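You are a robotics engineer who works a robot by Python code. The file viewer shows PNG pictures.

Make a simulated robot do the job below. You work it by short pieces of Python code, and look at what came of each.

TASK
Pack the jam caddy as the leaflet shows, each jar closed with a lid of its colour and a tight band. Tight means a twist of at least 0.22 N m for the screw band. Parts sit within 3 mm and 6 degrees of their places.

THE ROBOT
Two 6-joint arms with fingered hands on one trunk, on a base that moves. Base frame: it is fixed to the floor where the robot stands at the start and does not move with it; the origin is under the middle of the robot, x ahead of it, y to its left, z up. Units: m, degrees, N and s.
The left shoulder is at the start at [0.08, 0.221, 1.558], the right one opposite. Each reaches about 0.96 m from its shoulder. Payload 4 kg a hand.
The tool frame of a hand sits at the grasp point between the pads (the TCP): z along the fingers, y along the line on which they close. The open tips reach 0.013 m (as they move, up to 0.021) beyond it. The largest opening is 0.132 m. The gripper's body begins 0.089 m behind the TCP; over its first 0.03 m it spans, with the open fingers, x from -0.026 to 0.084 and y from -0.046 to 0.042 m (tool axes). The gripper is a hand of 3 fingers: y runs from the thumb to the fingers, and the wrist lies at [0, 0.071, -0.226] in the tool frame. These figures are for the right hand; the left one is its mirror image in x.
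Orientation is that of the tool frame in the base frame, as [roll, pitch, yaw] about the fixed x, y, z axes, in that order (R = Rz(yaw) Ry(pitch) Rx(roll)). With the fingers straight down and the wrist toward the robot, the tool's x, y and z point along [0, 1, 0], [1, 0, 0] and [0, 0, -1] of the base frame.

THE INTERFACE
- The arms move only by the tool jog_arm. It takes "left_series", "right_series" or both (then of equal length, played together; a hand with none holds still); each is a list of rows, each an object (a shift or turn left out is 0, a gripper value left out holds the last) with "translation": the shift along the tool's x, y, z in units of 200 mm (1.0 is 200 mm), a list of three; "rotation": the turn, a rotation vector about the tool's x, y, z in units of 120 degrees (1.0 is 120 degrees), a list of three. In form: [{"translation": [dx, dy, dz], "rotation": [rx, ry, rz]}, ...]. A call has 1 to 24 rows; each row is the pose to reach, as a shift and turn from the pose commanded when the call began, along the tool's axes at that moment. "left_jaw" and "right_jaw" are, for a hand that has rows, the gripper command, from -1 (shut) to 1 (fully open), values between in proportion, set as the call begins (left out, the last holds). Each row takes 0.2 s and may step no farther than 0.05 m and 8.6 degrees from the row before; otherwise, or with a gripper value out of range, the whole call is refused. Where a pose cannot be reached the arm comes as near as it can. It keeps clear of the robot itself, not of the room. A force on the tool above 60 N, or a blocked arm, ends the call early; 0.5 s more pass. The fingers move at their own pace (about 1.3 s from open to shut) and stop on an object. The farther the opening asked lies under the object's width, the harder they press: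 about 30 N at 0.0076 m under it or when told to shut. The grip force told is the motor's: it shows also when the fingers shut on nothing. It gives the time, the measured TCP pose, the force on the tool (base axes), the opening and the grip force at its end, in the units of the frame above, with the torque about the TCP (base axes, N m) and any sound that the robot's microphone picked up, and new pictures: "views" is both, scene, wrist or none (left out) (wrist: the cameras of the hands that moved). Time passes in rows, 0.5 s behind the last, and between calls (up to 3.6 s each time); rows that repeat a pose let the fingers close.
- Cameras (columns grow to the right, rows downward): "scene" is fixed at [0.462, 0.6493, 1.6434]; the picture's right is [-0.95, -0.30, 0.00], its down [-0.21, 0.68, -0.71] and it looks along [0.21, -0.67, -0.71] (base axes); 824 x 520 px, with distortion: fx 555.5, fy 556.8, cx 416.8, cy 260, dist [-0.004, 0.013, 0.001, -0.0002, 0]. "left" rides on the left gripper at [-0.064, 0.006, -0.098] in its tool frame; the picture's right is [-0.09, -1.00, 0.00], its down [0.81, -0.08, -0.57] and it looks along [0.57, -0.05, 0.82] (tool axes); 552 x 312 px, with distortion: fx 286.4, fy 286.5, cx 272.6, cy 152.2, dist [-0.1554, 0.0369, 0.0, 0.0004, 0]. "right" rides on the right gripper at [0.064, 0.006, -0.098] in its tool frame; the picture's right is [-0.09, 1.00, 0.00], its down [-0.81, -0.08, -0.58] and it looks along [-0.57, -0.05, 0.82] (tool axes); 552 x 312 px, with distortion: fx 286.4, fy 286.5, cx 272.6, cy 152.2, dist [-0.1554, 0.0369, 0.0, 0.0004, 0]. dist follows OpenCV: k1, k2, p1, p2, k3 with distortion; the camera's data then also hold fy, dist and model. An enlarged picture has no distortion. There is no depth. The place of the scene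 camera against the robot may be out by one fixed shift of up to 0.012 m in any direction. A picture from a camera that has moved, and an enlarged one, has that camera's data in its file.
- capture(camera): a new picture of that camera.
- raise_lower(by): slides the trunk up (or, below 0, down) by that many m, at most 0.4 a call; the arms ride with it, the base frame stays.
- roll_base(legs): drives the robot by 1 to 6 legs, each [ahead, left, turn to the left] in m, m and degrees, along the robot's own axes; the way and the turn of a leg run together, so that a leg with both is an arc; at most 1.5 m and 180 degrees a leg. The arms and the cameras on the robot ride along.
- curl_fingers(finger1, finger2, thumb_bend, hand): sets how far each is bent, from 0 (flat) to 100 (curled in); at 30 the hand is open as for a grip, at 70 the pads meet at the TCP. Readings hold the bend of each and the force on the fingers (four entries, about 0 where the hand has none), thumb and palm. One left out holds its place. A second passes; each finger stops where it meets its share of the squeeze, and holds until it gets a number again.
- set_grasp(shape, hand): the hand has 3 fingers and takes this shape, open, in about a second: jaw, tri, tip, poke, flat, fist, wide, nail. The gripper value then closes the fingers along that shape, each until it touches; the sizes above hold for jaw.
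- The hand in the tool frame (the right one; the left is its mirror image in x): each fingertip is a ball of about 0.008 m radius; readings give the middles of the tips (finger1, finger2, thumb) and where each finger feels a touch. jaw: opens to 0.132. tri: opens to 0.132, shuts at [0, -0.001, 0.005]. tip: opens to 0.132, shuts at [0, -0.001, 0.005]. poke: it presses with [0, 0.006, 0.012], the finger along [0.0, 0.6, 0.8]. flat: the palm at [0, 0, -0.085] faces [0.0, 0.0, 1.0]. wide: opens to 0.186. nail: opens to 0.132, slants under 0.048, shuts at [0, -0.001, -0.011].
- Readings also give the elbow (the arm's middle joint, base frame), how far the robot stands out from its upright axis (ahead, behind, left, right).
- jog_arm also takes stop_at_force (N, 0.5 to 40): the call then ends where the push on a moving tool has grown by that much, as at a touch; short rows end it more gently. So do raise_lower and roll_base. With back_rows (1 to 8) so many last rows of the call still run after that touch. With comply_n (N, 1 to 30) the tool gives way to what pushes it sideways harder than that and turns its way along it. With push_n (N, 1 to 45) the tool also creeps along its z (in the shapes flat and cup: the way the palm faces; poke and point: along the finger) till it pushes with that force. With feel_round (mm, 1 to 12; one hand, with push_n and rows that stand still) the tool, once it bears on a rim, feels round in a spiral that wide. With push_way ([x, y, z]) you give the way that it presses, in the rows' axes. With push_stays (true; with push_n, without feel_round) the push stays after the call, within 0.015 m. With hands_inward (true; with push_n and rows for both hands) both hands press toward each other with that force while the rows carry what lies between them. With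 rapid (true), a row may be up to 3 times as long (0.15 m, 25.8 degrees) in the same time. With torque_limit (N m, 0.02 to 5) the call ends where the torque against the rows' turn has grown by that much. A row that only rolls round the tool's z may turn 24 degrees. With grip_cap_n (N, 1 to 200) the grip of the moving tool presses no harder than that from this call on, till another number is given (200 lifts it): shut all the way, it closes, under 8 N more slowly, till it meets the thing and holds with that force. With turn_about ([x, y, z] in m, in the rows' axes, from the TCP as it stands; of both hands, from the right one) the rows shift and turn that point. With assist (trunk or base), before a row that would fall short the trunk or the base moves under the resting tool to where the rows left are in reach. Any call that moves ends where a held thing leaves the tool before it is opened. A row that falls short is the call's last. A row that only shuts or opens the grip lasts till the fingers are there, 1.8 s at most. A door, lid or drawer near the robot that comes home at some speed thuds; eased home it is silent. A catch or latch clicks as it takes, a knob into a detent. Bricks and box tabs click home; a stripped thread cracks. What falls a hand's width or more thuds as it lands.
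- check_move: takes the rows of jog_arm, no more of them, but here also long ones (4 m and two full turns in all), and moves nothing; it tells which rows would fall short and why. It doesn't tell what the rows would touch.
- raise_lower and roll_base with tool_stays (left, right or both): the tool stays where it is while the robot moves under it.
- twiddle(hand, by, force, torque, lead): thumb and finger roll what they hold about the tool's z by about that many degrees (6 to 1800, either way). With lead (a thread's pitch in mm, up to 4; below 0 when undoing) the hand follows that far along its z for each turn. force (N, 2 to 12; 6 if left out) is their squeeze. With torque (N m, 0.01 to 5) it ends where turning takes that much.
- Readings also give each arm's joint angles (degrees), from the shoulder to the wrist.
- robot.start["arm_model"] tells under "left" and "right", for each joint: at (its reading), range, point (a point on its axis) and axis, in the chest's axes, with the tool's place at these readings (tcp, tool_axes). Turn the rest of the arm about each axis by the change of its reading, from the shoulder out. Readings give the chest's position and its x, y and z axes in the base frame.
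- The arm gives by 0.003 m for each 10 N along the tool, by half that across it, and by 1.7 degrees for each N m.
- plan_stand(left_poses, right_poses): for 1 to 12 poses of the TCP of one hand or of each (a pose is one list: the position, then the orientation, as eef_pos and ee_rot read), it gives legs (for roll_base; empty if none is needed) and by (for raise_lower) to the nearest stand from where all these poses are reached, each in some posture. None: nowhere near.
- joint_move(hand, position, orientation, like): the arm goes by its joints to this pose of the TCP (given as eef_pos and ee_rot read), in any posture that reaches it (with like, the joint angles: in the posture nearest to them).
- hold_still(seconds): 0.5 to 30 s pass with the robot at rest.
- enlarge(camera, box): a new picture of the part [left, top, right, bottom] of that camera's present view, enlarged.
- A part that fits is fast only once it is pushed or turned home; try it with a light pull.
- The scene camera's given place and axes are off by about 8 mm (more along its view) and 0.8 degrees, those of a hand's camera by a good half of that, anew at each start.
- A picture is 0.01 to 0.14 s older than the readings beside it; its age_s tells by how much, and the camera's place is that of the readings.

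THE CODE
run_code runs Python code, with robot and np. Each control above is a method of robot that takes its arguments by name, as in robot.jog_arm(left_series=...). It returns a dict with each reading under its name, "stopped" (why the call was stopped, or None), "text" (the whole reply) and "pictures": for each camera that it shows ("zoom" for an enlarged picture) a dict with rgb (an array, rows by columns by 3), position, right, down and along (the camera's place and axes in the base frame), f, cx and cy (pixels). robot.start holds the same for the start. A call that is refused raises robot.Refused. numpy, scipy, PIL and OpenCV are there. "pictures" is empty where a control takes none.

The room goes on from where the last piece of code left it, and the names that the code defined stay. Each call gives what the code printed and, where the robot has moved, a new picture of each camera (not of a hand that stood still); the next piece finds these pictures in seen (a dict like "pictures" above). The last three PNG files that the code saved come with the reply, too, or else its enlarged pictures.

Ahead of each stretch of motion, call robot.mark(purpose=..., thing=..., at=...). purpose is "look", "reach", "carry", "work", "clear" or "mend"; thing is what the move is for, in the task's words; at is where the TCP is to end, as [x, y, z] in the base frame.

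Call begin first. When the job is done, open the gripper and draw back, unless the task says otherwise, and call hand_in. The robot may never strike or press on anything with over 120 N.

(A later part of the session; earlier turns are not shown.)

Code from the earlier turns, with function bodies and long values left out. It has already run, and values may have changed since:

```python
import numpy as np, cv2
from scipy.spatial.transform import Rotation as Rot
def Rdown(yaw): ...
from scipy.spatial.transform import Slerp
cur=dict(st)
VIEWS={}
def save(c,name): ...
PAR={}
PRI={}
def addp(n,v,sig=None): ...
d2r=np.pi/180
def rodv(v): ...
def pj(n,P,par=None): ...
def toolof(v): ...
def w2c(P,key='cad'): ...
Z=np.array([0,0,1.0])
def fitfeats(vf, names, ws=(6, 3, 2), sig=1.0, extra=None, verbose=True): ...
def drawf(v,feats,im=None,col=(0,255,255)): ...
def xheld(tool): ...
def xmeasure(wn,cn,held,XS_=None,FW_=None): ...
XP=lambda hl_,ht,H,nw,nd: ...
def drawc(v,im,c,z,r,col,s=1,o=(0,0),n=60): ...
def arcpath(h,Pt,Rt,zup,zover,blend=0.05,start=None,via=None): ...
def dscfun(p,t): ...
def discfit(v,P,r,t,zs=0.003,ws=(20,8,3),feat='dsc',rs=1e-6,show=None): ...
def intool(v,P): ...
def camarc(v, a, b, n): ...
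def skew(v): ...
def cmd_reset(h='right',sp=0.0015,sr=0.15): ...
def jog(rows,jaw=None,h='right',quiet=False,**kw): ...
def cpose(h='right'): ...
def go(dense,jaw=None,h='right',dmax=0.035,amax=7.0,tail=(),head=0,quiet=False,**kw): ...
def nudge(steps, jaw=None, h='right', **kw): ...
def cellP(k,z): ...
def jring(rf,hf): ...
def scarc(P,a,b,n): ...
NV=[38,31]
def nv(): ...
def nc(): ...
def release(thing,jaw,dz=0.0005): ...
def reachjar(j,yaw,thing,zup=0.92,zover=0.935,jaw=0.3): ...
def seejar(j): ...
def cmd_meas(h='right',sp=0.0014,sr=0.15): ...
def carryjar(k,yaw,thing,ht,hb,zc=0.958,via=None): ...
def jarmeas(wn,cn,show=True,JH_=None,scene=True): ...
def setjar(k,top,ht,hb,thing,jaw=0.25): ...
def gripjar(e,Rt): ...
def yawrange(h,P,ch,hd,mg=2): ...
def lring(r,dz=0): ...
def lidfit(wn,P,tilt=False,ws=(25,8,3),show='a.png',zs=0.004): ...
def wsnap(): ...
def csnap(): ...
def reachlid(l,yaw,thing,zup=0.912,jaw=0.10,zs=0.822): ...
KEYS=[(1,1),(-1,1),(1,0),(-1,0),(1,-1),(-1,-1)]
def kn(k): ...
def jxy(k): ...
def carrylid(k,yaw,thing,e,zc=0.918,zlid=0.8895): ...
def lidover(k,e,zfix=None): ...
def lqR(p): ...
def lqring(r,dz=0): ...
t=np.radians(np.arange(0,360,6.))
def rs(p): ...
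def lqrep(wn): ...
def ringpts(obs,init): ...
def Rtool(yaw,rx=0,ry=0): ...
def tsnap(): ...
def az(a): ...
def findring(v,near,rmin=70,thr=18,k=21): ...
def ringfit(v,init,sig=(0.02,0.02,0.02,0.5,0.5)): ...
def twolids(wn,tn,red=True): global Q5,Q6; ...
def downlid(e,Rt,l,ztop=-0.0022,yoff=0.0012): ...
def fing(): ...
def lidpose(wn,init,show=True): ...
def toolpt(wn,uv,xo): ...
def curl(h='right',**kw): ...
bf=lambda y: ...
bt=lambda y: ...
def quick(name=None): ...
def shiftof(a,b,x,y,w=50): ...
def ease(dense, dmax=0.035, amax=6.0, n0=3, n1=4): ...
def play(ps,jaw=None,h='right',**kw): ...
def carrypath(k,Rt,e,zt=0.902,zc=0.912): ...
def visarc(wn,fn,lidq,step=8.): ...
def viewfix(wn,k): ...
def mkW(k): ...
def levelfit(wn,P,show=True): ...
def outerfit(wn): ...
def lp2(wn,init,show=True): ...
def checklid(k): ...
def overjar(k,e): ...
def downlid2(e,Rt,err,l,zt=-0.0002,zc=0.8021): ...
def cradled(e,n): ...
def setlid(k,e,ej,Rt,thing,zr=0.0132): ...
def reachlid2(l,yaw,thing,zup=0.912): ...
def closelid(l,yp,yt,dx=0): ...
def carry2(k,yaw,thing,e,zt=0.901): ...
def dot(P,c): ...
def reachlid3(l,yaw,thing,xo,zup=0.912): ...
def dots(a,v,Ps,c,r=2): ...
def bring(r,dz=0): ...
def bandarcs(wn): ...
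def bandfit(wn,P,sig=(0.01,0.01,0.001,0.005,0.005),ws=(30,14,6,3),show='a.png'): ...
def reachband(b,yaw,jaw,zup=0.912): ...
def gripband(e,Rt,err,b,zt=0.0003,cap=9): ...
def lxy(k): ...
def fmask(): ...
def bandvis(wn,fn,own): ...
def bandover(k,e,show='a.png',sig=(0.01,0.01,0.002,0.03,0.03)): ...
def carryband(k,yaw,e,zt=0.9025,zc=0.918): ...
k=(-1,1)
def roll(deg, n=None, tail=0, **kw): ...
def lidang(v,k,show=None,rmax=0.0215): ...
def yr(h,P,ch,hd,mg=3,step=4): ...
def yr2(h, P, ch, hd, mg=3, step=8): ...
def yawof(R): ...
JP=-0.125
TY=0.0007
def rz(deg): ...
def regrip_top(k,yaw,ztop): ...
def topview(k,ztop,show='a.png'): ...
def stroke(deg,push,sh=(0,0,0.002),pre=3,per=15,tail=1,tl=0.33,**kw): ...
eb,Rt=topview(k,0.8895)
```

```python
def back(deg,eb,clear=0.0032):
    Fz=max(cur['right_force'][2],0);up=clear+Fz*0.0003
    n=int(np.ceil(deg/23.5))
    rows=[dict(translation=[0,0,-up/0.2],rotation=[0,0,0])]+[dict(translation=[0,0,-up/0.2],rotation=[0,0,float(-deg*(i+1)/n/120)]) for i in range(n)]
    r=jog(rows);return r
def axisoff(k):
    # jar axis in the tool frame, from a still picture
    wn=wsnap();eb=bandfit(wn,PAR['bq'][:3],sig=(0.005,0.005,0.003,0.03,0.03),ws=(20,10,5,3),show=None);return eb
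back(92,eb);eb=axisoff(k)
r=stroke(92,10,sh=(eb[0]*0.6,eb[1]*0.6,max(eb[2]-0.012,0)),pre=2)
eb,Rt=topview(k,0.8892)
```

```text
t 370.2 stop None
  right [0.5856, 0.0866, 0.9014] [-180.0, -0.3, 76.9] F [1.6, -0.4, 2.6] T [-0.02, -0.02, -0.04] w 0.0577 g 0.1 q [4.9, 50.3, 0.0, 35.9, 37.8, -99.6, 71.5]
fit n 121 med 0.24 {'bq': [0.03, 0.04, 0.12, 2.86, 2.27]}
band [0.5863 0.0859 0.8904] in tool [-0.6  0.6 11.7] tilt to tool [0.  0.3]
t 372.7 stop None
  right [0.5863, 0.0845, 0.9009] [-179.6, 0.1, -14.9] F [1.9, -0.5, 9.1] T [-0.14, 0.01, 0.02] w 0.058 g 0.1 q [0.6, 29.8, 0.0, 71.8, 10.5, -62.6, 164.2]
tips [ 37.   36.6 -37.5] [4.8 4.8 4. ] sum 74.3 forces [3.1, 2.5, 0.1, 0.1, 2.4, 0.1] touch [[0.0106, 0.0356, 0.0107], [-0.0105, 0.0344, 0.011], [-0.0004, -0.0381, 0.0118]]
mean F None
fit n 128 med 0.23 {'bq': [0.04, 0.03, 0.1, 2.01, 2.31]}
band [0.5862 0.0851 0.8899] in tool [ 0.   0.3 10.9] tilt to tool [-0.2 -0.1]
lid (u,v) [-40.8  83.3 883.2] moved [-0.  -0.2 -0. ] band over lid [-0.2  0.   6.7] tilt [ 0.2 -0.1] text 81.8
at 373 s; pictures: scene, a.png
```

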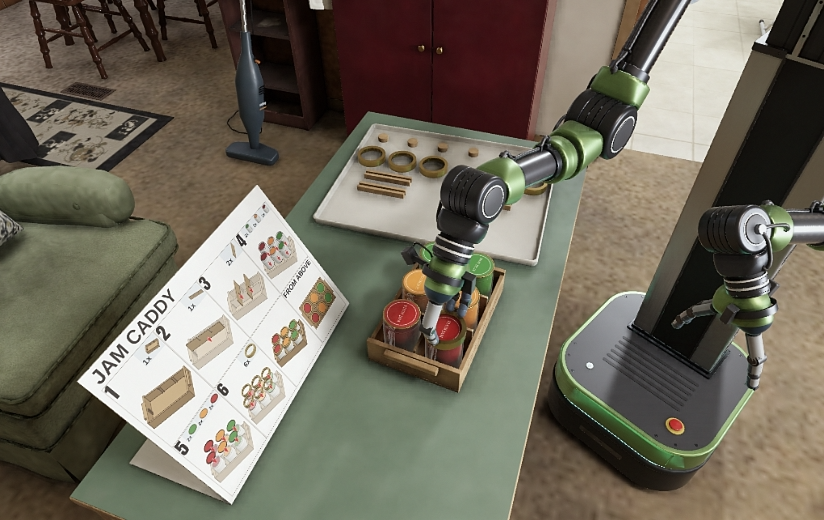

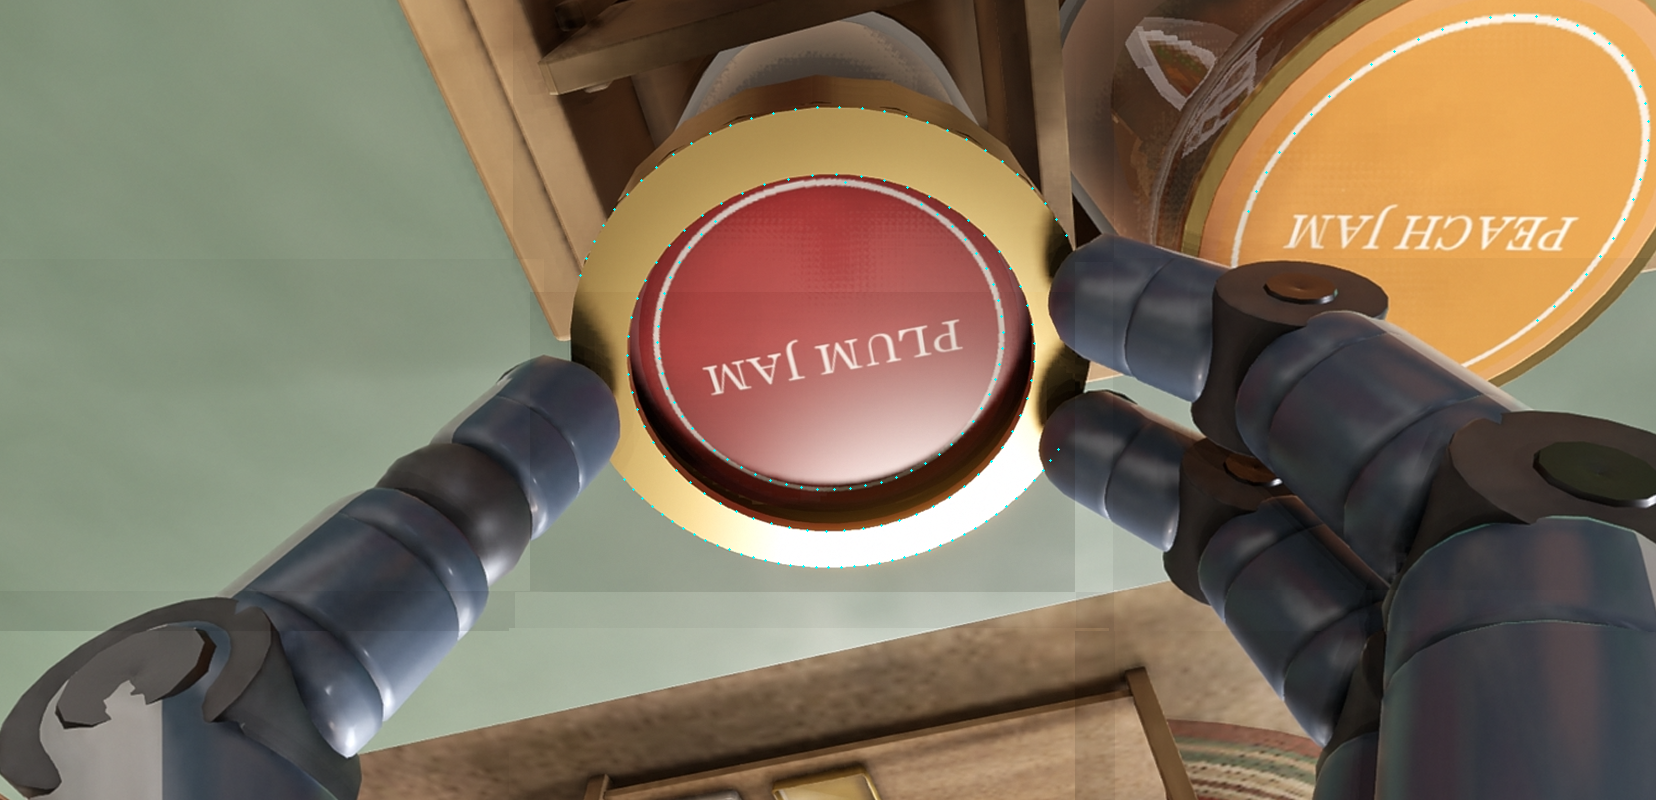

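```python
def back(deg,clear=0.0065):
    Fz=max(cur['right_force'][2],0);up=clear+Fz*0.0003
    n=int(np.ceil(deg/23.5))
    rows=[dict(translation=[0,0,-up/0.2],rotation=[0,0,0])]+[dict(translation=[0,0,-up/0.2],rotation=[0,0,float(-a/120)]) for a in np.r_[6,6+(deg-6)*(np.arange(n)+1)/n]]
    r=jog(rows);return r
back(92);eb=axisoff(k)
if eb[2]>0.0135:
    r=stroke(92,10,sh=(eb[0]*0.6,eb[1]*0.6,max(eb[2]-0.011,0)),pre=3)
    eb,Rt=topview(k,0.8892)
```

```text
t 374.4 stop None
  right [0.5842, 0.0859, 0.9056] [-180.0, 0.0, 77.0] F [0.5, -0.3, 0.1] T [-0.02, -0.01, -0.01] w 0.0575 g 0.0 q [4.9, 49.9, 0.0, 37.2, 37.8, -100.4, 72.1]
fit n 122 med 0.26 {'bq': [0.03, 0.04, 0.12, 2.76, 2.39]}
band [0.5854 0.0853 0.8897] in tool [ 0.3  0.8 15.6] tilt to tool [0.1 0.3]
t 377.1 stop None
  right [0.5872, 0.0841, 0.8993] [-179.8, -0.1, -15.0] F [-0.3, -1.1, 8.9] T [-0.15, 0.04, 0.05] w 0.0588 g 0.0 q [0.5, 29.9, 0.0, 71.5, 10.1, -62.3, 164.4]
tips [ 37.   36.6 -37.5] [4.8 4.8 4. ] sum 74.3 forces [2.9, 3.8, 0.0, 0.0, 2.1, 0.1] touch [[0.0109, 0.0339, 0.0111], [-0.0109, 0.0355, 0.0108], [-0.0004, -0.0369, 0.0114]]
mean F None
fit n 128 med 0.22 {'bq': [0.04, 0.03, 0.1, 2.02, 2.3]}
band [0.5864 0.0845 0.8883] in tool [-0.   0.1 10.4] tilt to tool [-0.1  0.1]
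lid (u,v) [-40.3  82.7 882.9] moved [ 0.4 -0.6 -0.3] band over lid [-0.4 -0.   5.4] tilt [ 0.1 -0.1] text 81.8
at 377 s; pictures: scene, a.png
```

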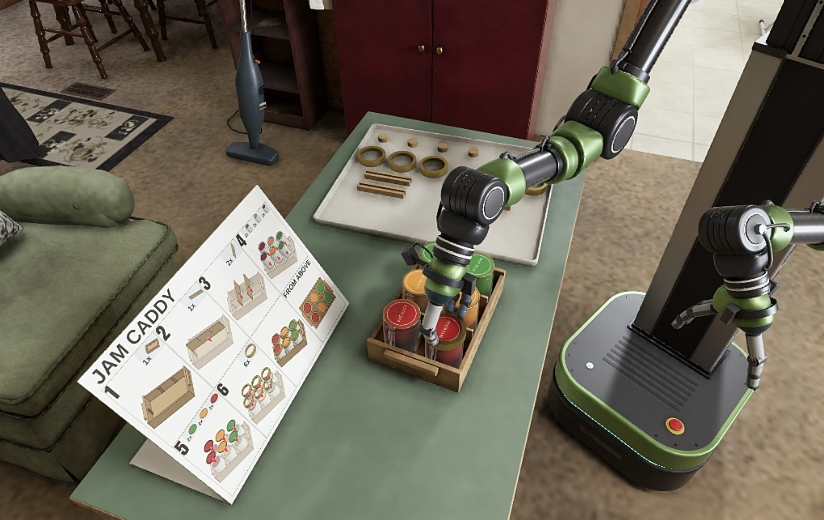

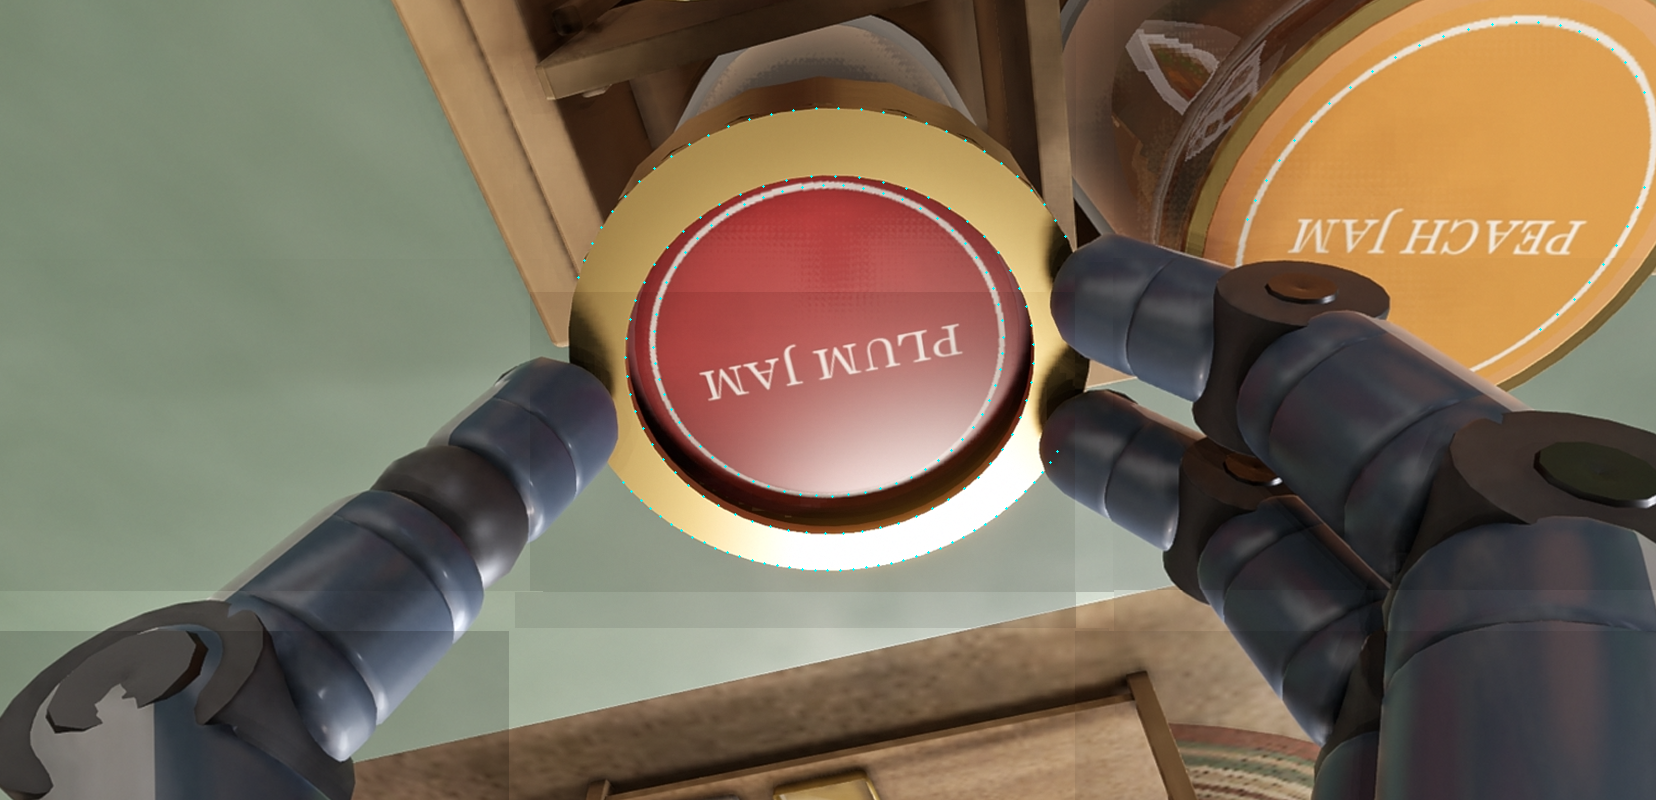

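```python
back(92);eb=axisoff(k)
if eb[2]>0.0135:
    r=stroke(92,12,sh=(eb[0]*0.6,eb[1]*0.6,max(eb[2]-0.011,0)),pre=3,tl=0.14)
    eb,Rt=topview(k,0.887)
```

```text
t 378.8 stop None
  right [0.5867, 0.0851, 0.9023] [180.0, 0.0, 77.1] F [-0.5, 0.5, -0.3] T [-0.01, 0.0, 0.01] w 0.0574 g 0.1 q [5.0, 50.5, 0.0, 35.7, 37.7, -99.9, 71.3]
fit n 124 med 0.27 {'bq': [0.03, 0.04, 0.12, 2.68, 2.27]}
band [0.5866 0.0845 0.888 ] in tool [-0.7 -0.2 15.1] tilt to tool [0.1 0.3]
t 381.5 stop None
  right [0.5868, 0.0861, 0.8966] [-179.9, -0.3, -14.9] F [1.1, -2.6, 11.5] T [-0.12, 0.02, 0.02] w 0.0585 g 0.0 q [0.5, 30.1, 0.0, 70.9, 10.0, -62.0, 164.3]
tips [ 38.   37.7 -37. ] [6.  4.8 4.6] sum 74.8 forces [4.6, 3.6, 0.0, 0.0, 3.6, 0.1] touch [[0.0109, 0.0353, 0.0113], [-0.0108, 0.0357, 0.0107], [0.0, -0.0362, 0.0115]]
mean F None
fit n 128 med 0.23 {'bq': [0.04, 0.03, 0.1, 2.01, 2.29]}
band [0.5862 0.0853 0.8871] in tool [-0.2  0.5 10.3] tilt to tool [-0.1  0.2]
lid (u,v) [-40.8  83.5 882.8] moved [-0.4  0.8 -0.1] band over lid [-0.2 -0.   4.3] tilt [-0.1 -0.1] text 81.6
at 382 s; pictures: scene, a.png
```

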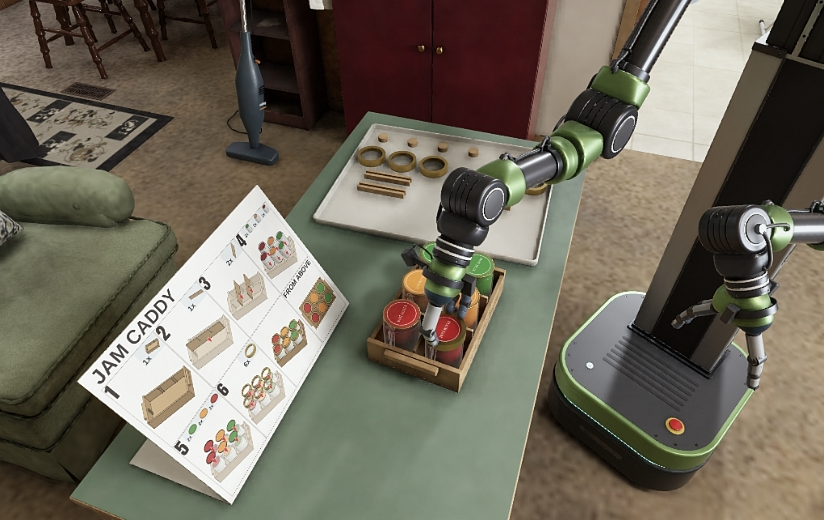

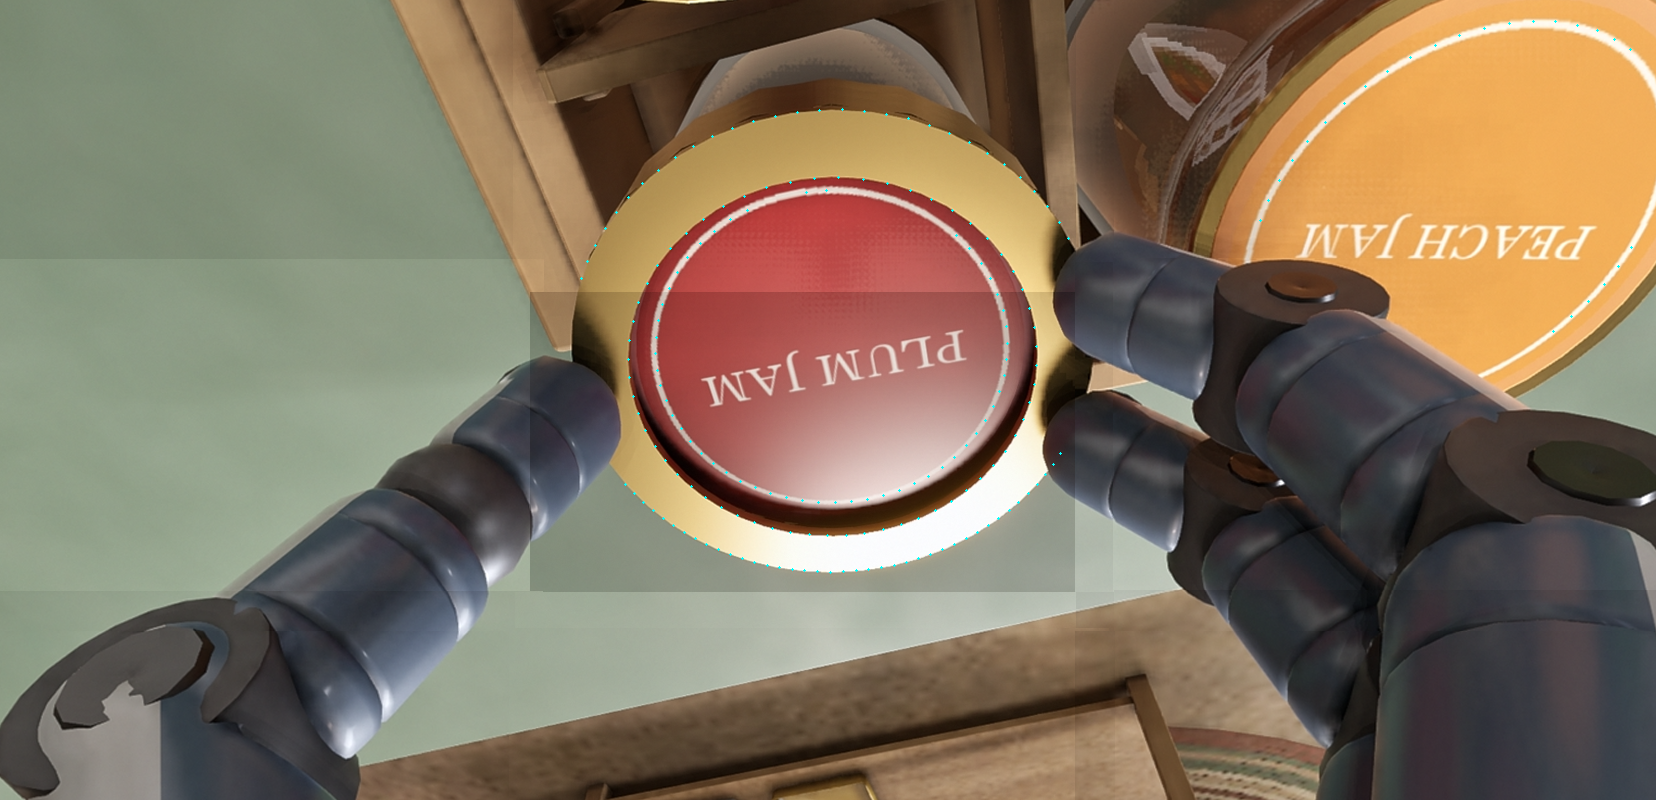

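```python
back(92);eb=axisoff(k)
if eb[2]>0.0135:
    r=stroke(92,20,sh=(eb[0]*0.6,eb[1]*0.6,max(eb[2]-0.010,0)),pre=3,per=7,tl=0.2)
    eb,Rt=topview(k,0.886)
```

```text
t 383.3 stop None
  right [0.5852, 0.0859, 0.9007] [-179.8, -0.4, 77.0] F [0.0, 0.5, 0.1] T [-0.01, 0.04, 0.0] w 0.0579 g 0.1 q [5.1, 50.4, 0.0, 35.3, 38.0, -99.4, 71.0]
fit n 125 med 0.25 {'bq': [0.03, 0.04, 0.11, 2.6, 2.24]}
band [0.5857 0.0849 0.8873] in tool [-0.2  0.4 13.2] tilt to tool [-0.2  0.4]
at 383 s; pictures: scene, right, 3297_zoom.png, 3298_zoom.png, 3299_zoom.png
```

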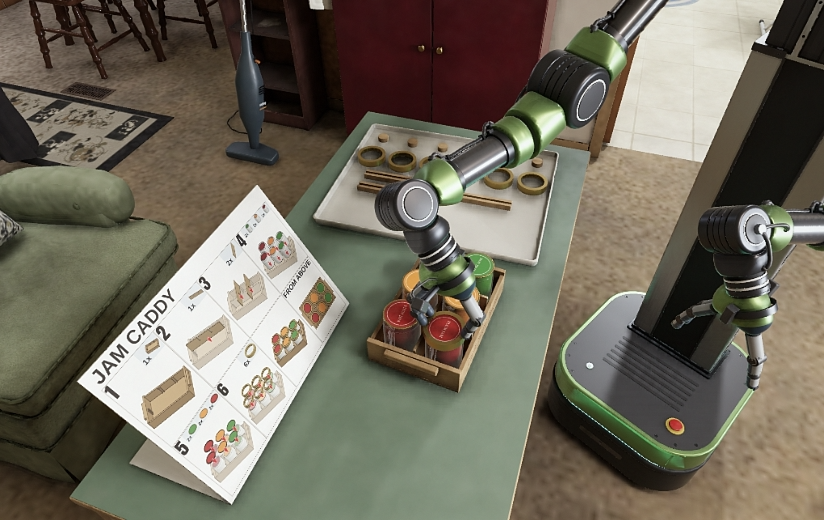

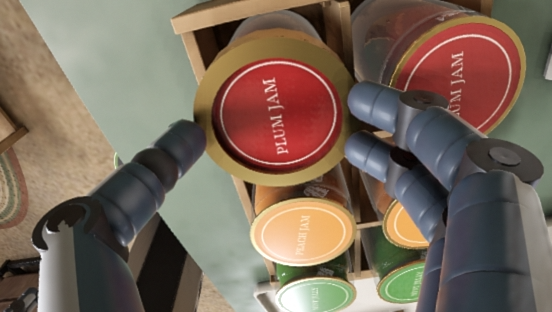

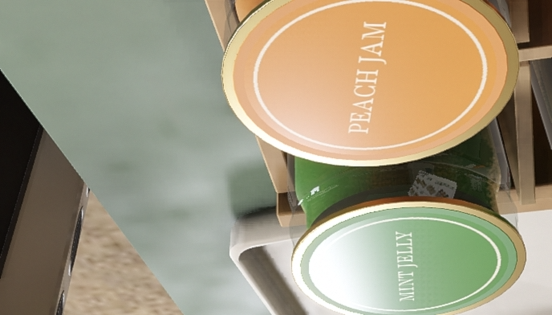

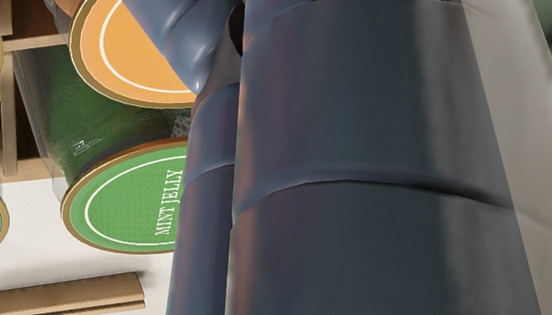

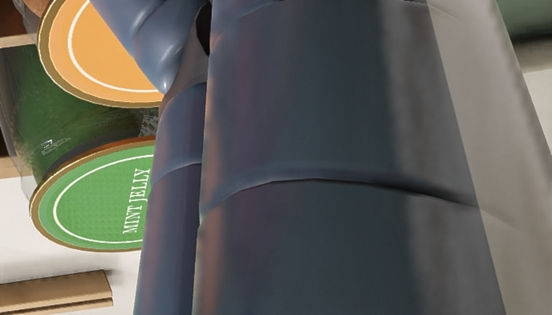

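```python
def back(deg,clear=0.0048):
    Fz=max(cur['right_force'][2],0);up=clear+Fz*0.00056
    n=int(np.ceil(deg/23.5))
    rows=[dict(translation=[0,0,-up/0.2],rotation=[0,0,0])]+[dict(translation=[0,0,-up/0.2],rotation=[0,0,float(-a/120)]) for a in np.r_[6,6+(deg-6)*(np.arange(n)+1)/n]]
    r=jog(rows);return r
r=stroke(92,20,sh=(eb[0]*0.6,eb[1]*0.6,max(eb[2]-0.009,0)),pre=3,per=7,tl=0.2)
eb,Rt=topview(k,0.886)
```

```text
t 387.3 stop None
  right [0.5879, 0.0858, 0.895] [-179.7, 0.0, -14.9] F [-1.2, -4.0, 20.0] T [-0.14, 0.04, 0.04] w 0.0586 g 0.1 q [0.6, 30.3, 0.0, 70.0, 10.4, -61.4, 164.0]
tips [ 38.1  37.6 -37. ] [5.1 5.1 4.6] sum 74.8 forces [6.1, 6.8, 0.0, 0.0, 8.2, 0.0] touch [[0.011, 0.0352, 0.0095], [-0.0109, 0.0351, 0.0096], [0.0001, -0.0357, 0.0101]]
mean F None
fit n 128 med 0.23 {'bq': [0.04, 0.03, 0.1, 2.0, 2.3]}
band [0.5864 0.0858 0.8861] in tool [-0.6  0.4  9.7] tilt to tool [-0.3  0.1]
lid (u,v) [-40.9  84.3 882.7] moved [ 0.   0.9 -0.1] band over lid [-0.  -0.4  3.5] tilt [-0.   0.1] text 81.6
at 387 s; pictures: scene, right, a.png
```

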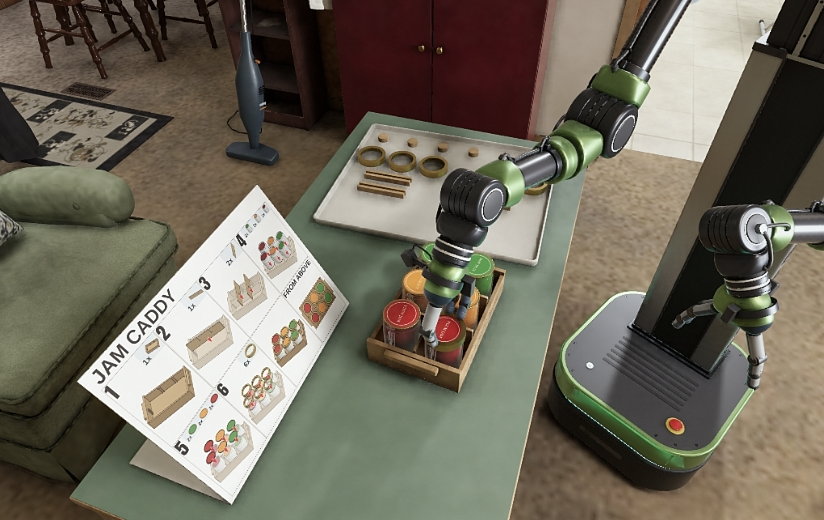

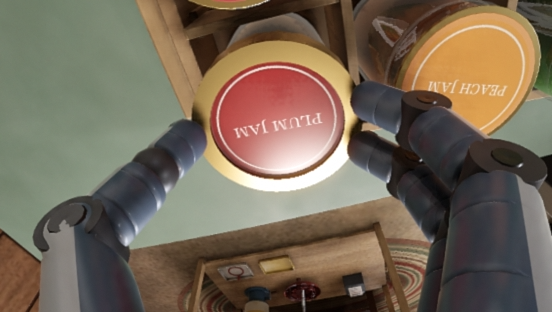

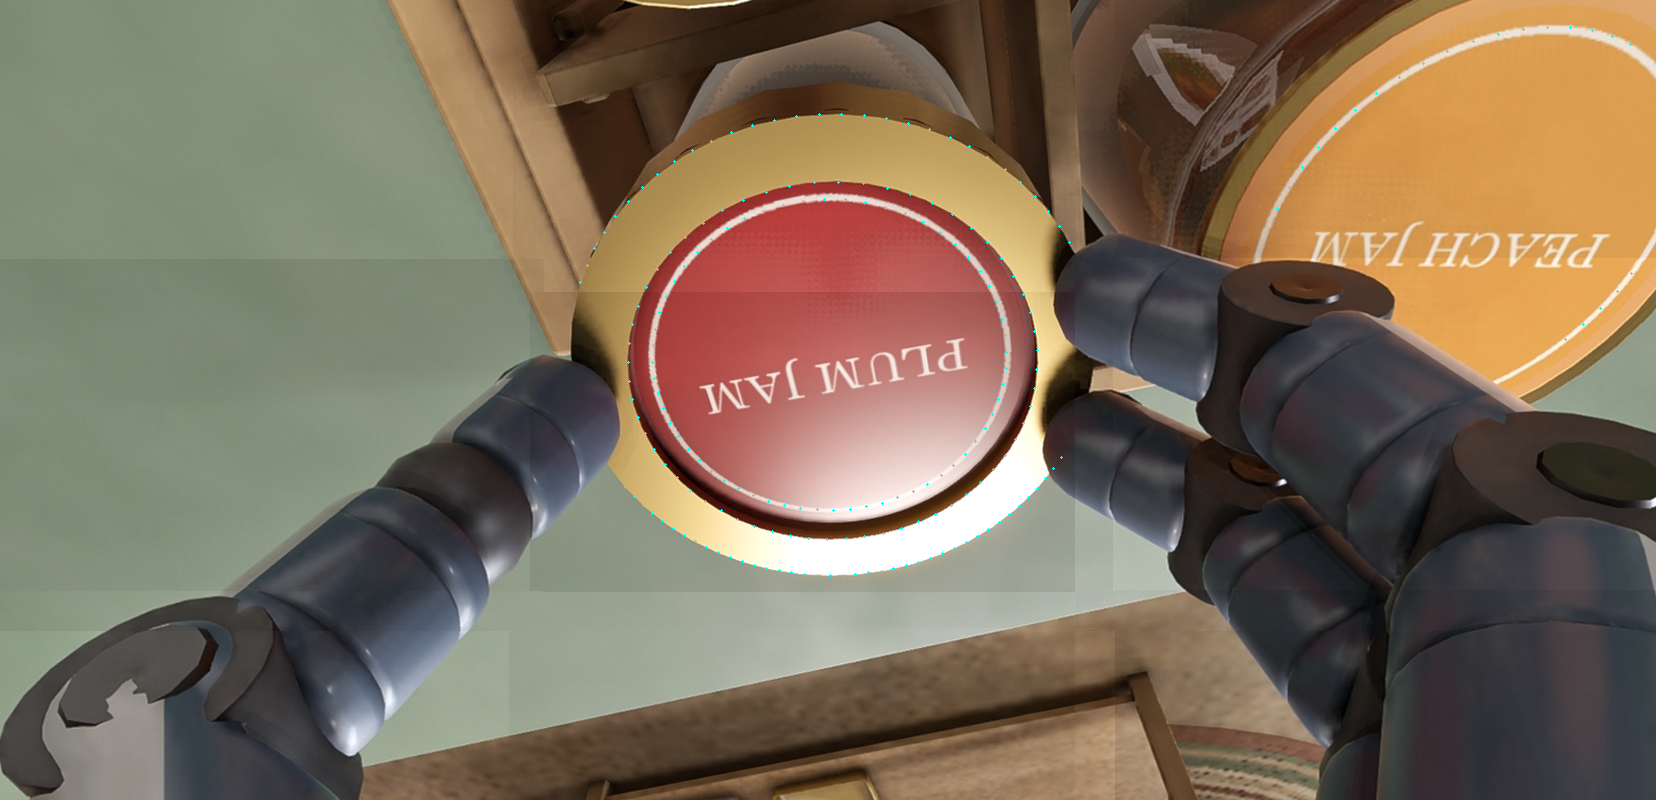

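```python
back(92);eb=axisoff(k)
if eb[2]>0.0125:
    r=stroke(92,22,sh=(eb[0]*0.6,eb[1]*0.6,max(eb[2]-0.008,0)),pre=3,per=7,tl=0.2)
eb,Rt=topview(k,0.885)
```

```text
t 389.3 stop None
  right [0.5863, 0.0853, 0.9009] [-179.9, 0.0, 76.9] F [-0.2, 0.0, 1.0] T [0.01, 0.01, -0.02] w 0.0578 g 0.0 q [5.0, 50.4, 0.0, 35.5, 37.6, -99.5, 71.3]
fit n 83 med 0.8 {'bq': [0.06, 0.11, 0.25, 5.26, 3.76]}
band [0.5879 0.085  0.8855] in tool [ 0.7  1.5 15.6] tilt to tool [-5.2 -0.1]
t 393.2 stop stopped in row 17 (right hand): the torque grew by the amount asked; the commanded pose is now the measured one
  right [0.592, 0.0891, 0.8975] [178.3, -0.8, -3.6] F [-1.5, -2.1, 5.4] T [-0.19, 0.09, -0.02] w 0.0583 g 0.1 q [1.7, 32.3, 0.0, 68.0, 17.1, -65.6, 150.9]
    ['stopped in row 17 (right hand): the torque grew by the amount asked; the commanded pose is now the measured one']
tips [ 39.   36.2 -37. ] [6.5 5.8 4.6] sum 74.6 forces [0.0, 4.5, 0.0, 0.0, 0.0, 0.0] touch [None, [-0.0139, 0.0379, 0.0157], None]
mean F None
fit n 99 med 0.72 {'bq': [0.08, 0.05, 0.18, 3.16, 3.87]}
band [0.5881 0.0852 0.883 ] in tool [-3.7  2.  16.1] tilt to tool [-1.7 -0.1]
lid (u,v) [-41.4  83.9 882.6] moved [-0.6 -0.4 -0.1] band over lid [ 2.3 -0.6  0.4] tilt [-3.5 -0.7] text -89.2
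at 393 s; pictures: scene, right, a.png
```

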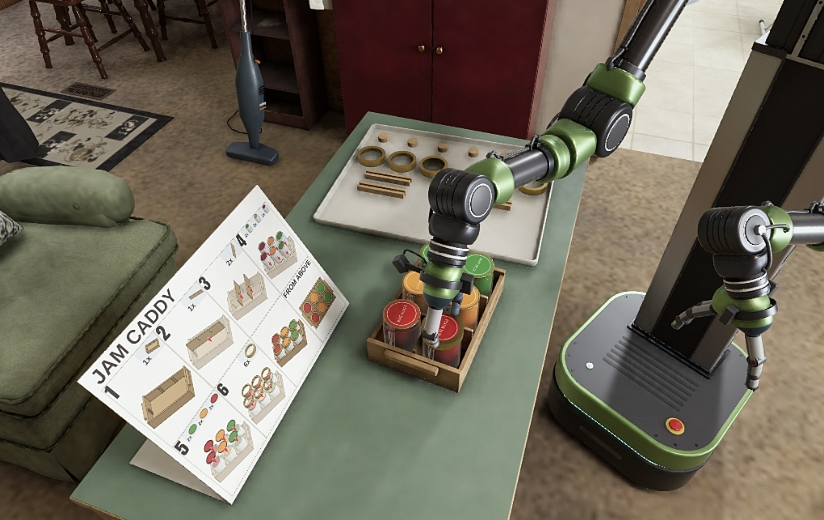

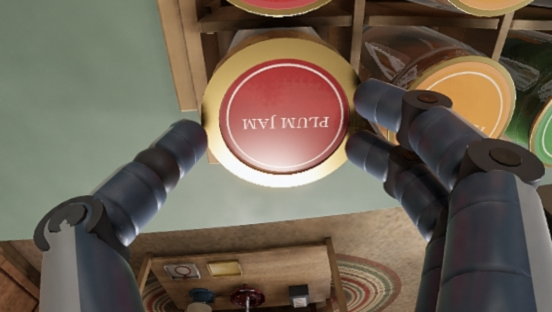

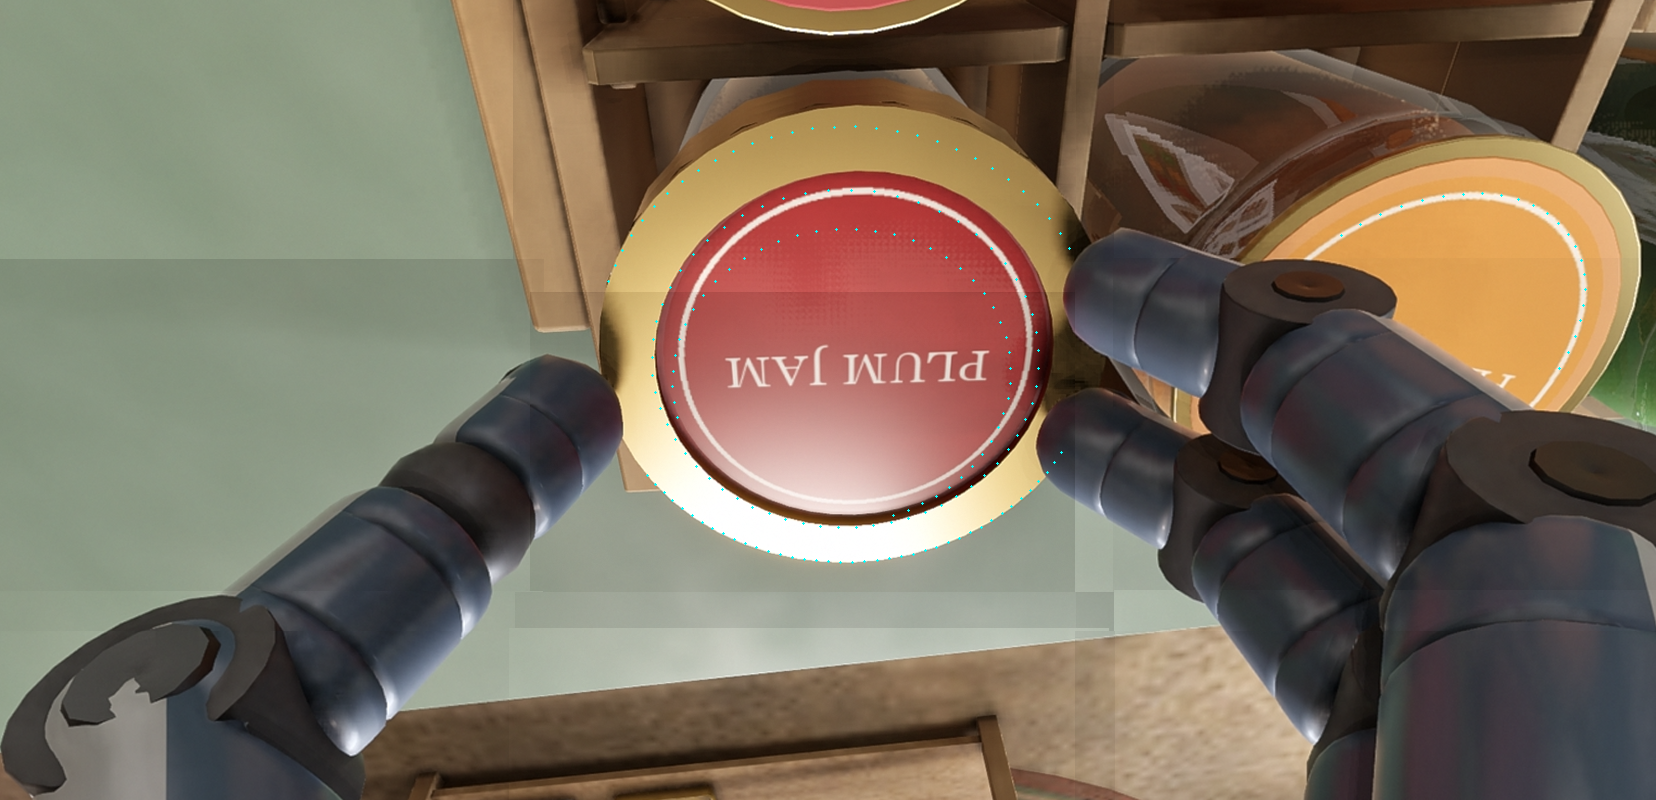

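```python
wn='WR%d'%NV[0];wp='WR%d'%(NV[0]-1);cn=csnap()
for v in (wp,wn):
    ringfit(v,np.r_[lxy(k),0.883,0,0]);print(v,np.round(w2c(PAR['lq'][:3])*1000,1),np.round(np.degrees(PAR['lq'][3:]),1))
save(VIEWS[wp]['rgb'][:800],'a.png')
im=VIEWS[cn]['rgb'];a=im.copy()
for k2 in KEYS:
    for q in pj(cn,np.stack([jxy(k2)[0]+0.0247*np.cos(t),jxy(k2)[1]+0.0247*np.sin(t),0*t+0.883],1)): cv2.circle(a,(int(round(q[0])),int(round(q[1]))),1,(0,255,255),-1)
save(a,'b.png');print(cur['text'])
```

```text
WR159 [-36.4  83.5 883.8] [0.2 0. ]
WR160 [-36.2  82.1 883.6] [-0.8 -0.5]
time_s: 393.2
left_eef_pos: [0.1323, -0.0363, 0.841]
left_ee_rot: [179.8, -0.1, 46.4]
left_force: [-0.4, 0.6, -0.1]
left_ft_torque: [0.02, 0.0, -0.02]
left_width: 0.1318
left_gripper_force: 0.0
left_shape: jaw
left_bend: [30.0, 30.0, 30.0]
left_finger forces: [0.0, 0.0, 0.0, 0.0, 0.1, 0.1]
left_fingertips: [[-0.0118, 0.0746, 0.005], [0.0117, 0.0743, 0.0053], [-0.0003, -0.0745, 0.0038]]
left_joint angles: [-28.6, -7.8, 0.0, 111.3, -41.2, -108.9, -88.5]
left_elbow: [-0.1026, -0.2708, 1.0265]
right_eef_pos: [0.592, 0.0891, 0.8975]
right_ee_rot: [178.3, -0.8, -3.6]
right_force: [-1.5, -2.1, 5.4]
right_ft_torque: [-0.19, 0.09, -0.02]
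right_width: 0.0583
right_gripper_force: 0.1
right_shape: jaw
right_bend: [51.0, 52.0, 53.0]
right_finger forces: [0.0, 4.5, 0.0, 0.0, 0.0, 0.0]
right_fingertips: [[0.0123, 0.039, 0.0065], [-0.0113, 0.0362, 0.0058], [-0.0008, -0.037, 0.0046]]
right_touch: [-, [-0.0139, 0.0379, 0.0157], -]
right_joint angles: [1.7, 32.3, 0.0, 68.0, 17.1, -65.6, 150.9]
right_elbow: [0.4091, -0.2775, 1.1022]
right joints allow a turn about the tool's z of: [10.0, -80.0]
trunk travel left (down, up): [-0.654, 0.186]
robot x, y, heading: [0.0609, -0.443, 61.6]
stands out: [0.79, 0.29, 0.318, 0.299]
chest position: [0.064, -0.439, 1.4013]
chest axes: [[0.4771, 0.8788, -0.0028], [-0.8789, 0.4771, 0.0002], [0.0015, 0.0024, 1.0]]
stopped in row 17 (right hand): the torque grew by the amount asked; the commanded pose is now the measured one
at 393 s; pictures: a.png, b.png
```

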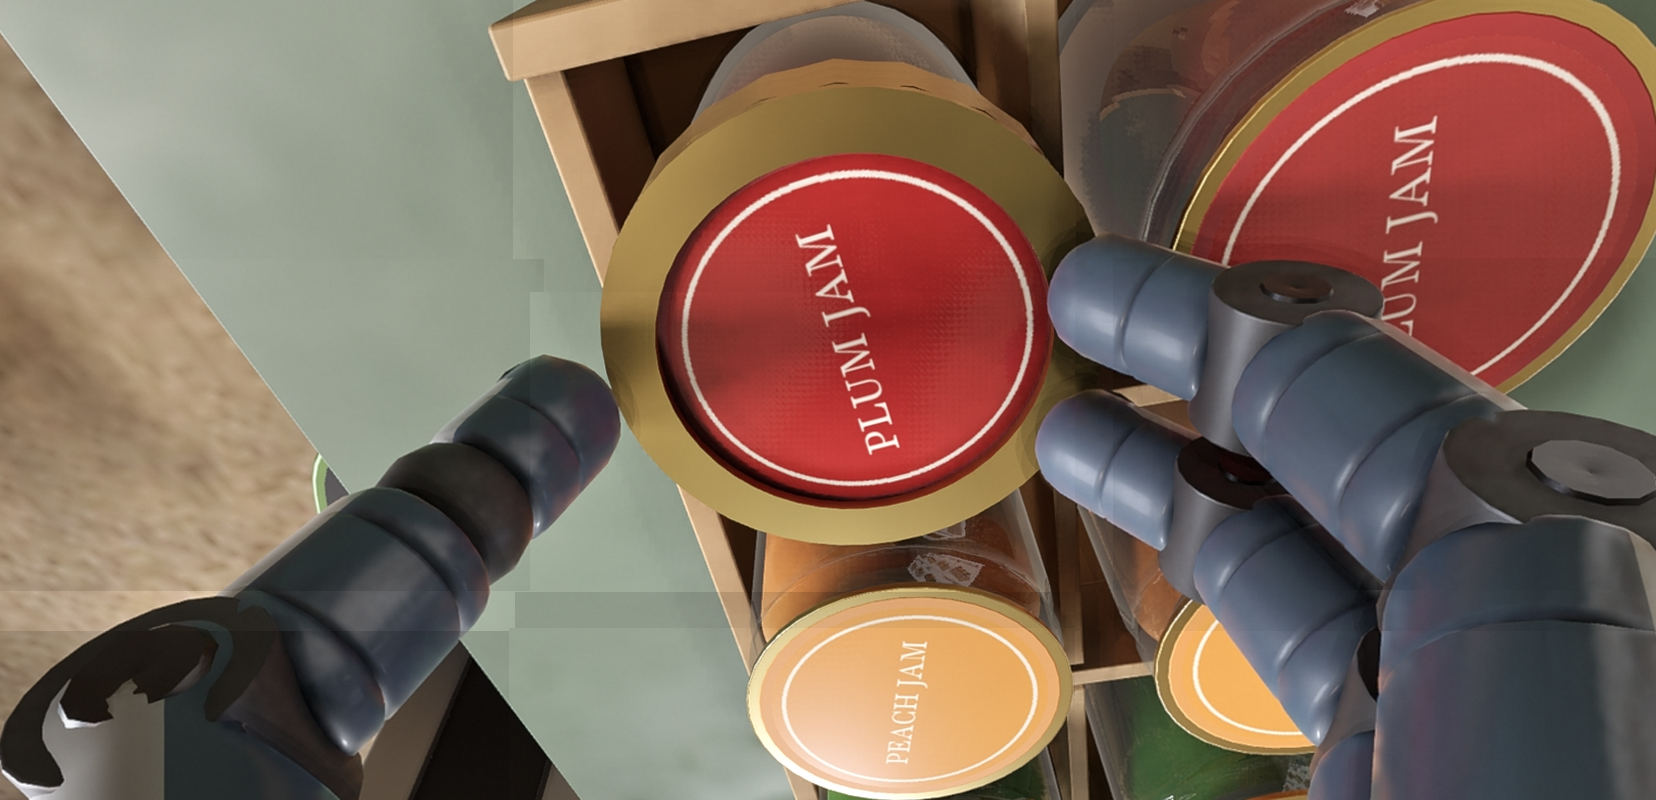

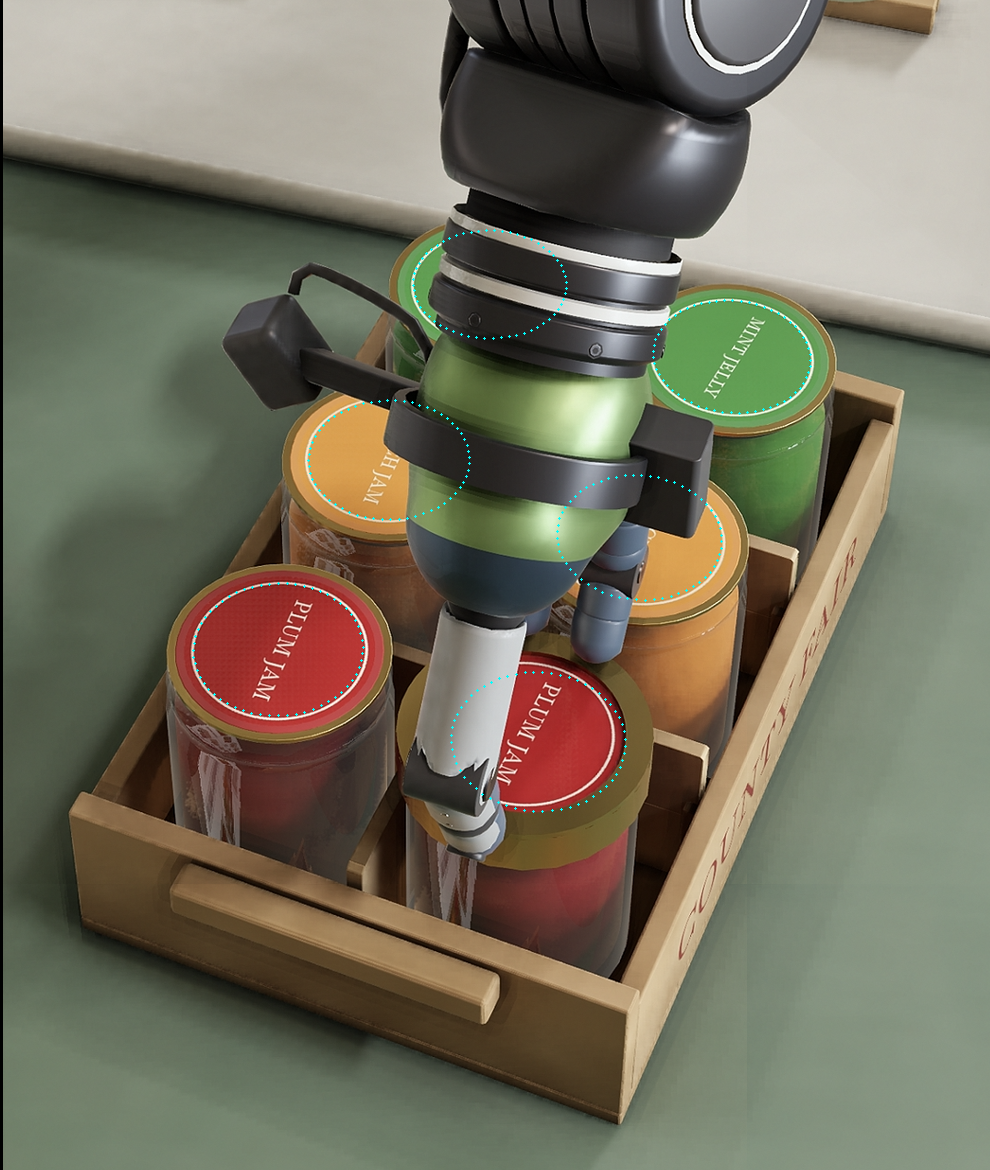

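```python
def ownlid(wn,k):
    n='w'+kn(k);old=PAR[n].copy()
    pts=findring(wn,pj(wn,old))
    if pts is not None:
        ringfit(wn,np.r_[old,0,0],sig=(0.02,0.02,0.0005,0.01,0.01));p=PAR['lq'][:3].copy();p[2]=0.883
    else: p=old
    addp(n,p,[0.003,0.003,0.0002]);return old
def topview(k,ztop=None,show='a.png'):
    wn=wsnap();tool=toolof(wn);n='w'+kn(k)
    old=ownlid(wn,k);ztop=PAR['bq'][2] if ztop is None else ztop
    addp('bq',np.r_[lxy(k),ztop,0,0],(0.003,0.003,0.002,0.03,0.03))
    fw={'W'+kn(k2):bandvis(wn,'W'+kn(k2),k2==k) for k2 in KEYS if k2!=k};fw={a:b for a,b in fw.items() if len(b)>3}
    PRI['v_'+wn]=(PRI['v_'+wn][0],np.r_[[0.001]*3,[0.06*d2r]*3])
    if fw: fitfeats({wn:fw},['v_'+wn],ws=(16,7,3),sig=1.5,verbose=False)
    fo={'W'+kn(k):bandvis(wn,'W'+kn(k),True)}
    fitfeats({wn:fo},[n],ws=(14,6,3),sig=1.0,verbose=False)
    eb=bandfit(wn,np.r_[lxy(k),ztop],sig=(0.005,0.005,0.003,0.03,0.03),ws=(14,8,5,3),show=None)
    print('lid (u,v)',np.round(w2c(PAR[n])*1000,1),'moved',np.round((PAR[n]-old)*1000,1),'band over lid',np.round((PAR['bq'][:3]-PAR[n])*1000,1),'tilt',np.round(np.degrees(PAR['bq'][3:]),1),'text',round(lidang(wn,k),1))
    if show: save(drawf(wn,{**bandarcs(wn),**fw,**fo})[:800],show)
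    return eb,toolof(wn)[1]
eb,Rt=topview(k,0.8855)
```

```text
fit n 127 med 0.24 {'bq': [0.04, 0.03, 0.1, 2.13, 2.47]}
band [0.591  0.0838 0.8858] in tool [-0.9  3.7 13.6] tilt to tool [1.8 0.9]
lid (u,v) [-36.4  82.3 883.3] moved [ 4.9 -2.1  0.7] band over lid [0.3 0.2 2.5] tilt [0.1 0. ] text 81.7
at 393 s; pictures: a.png
```

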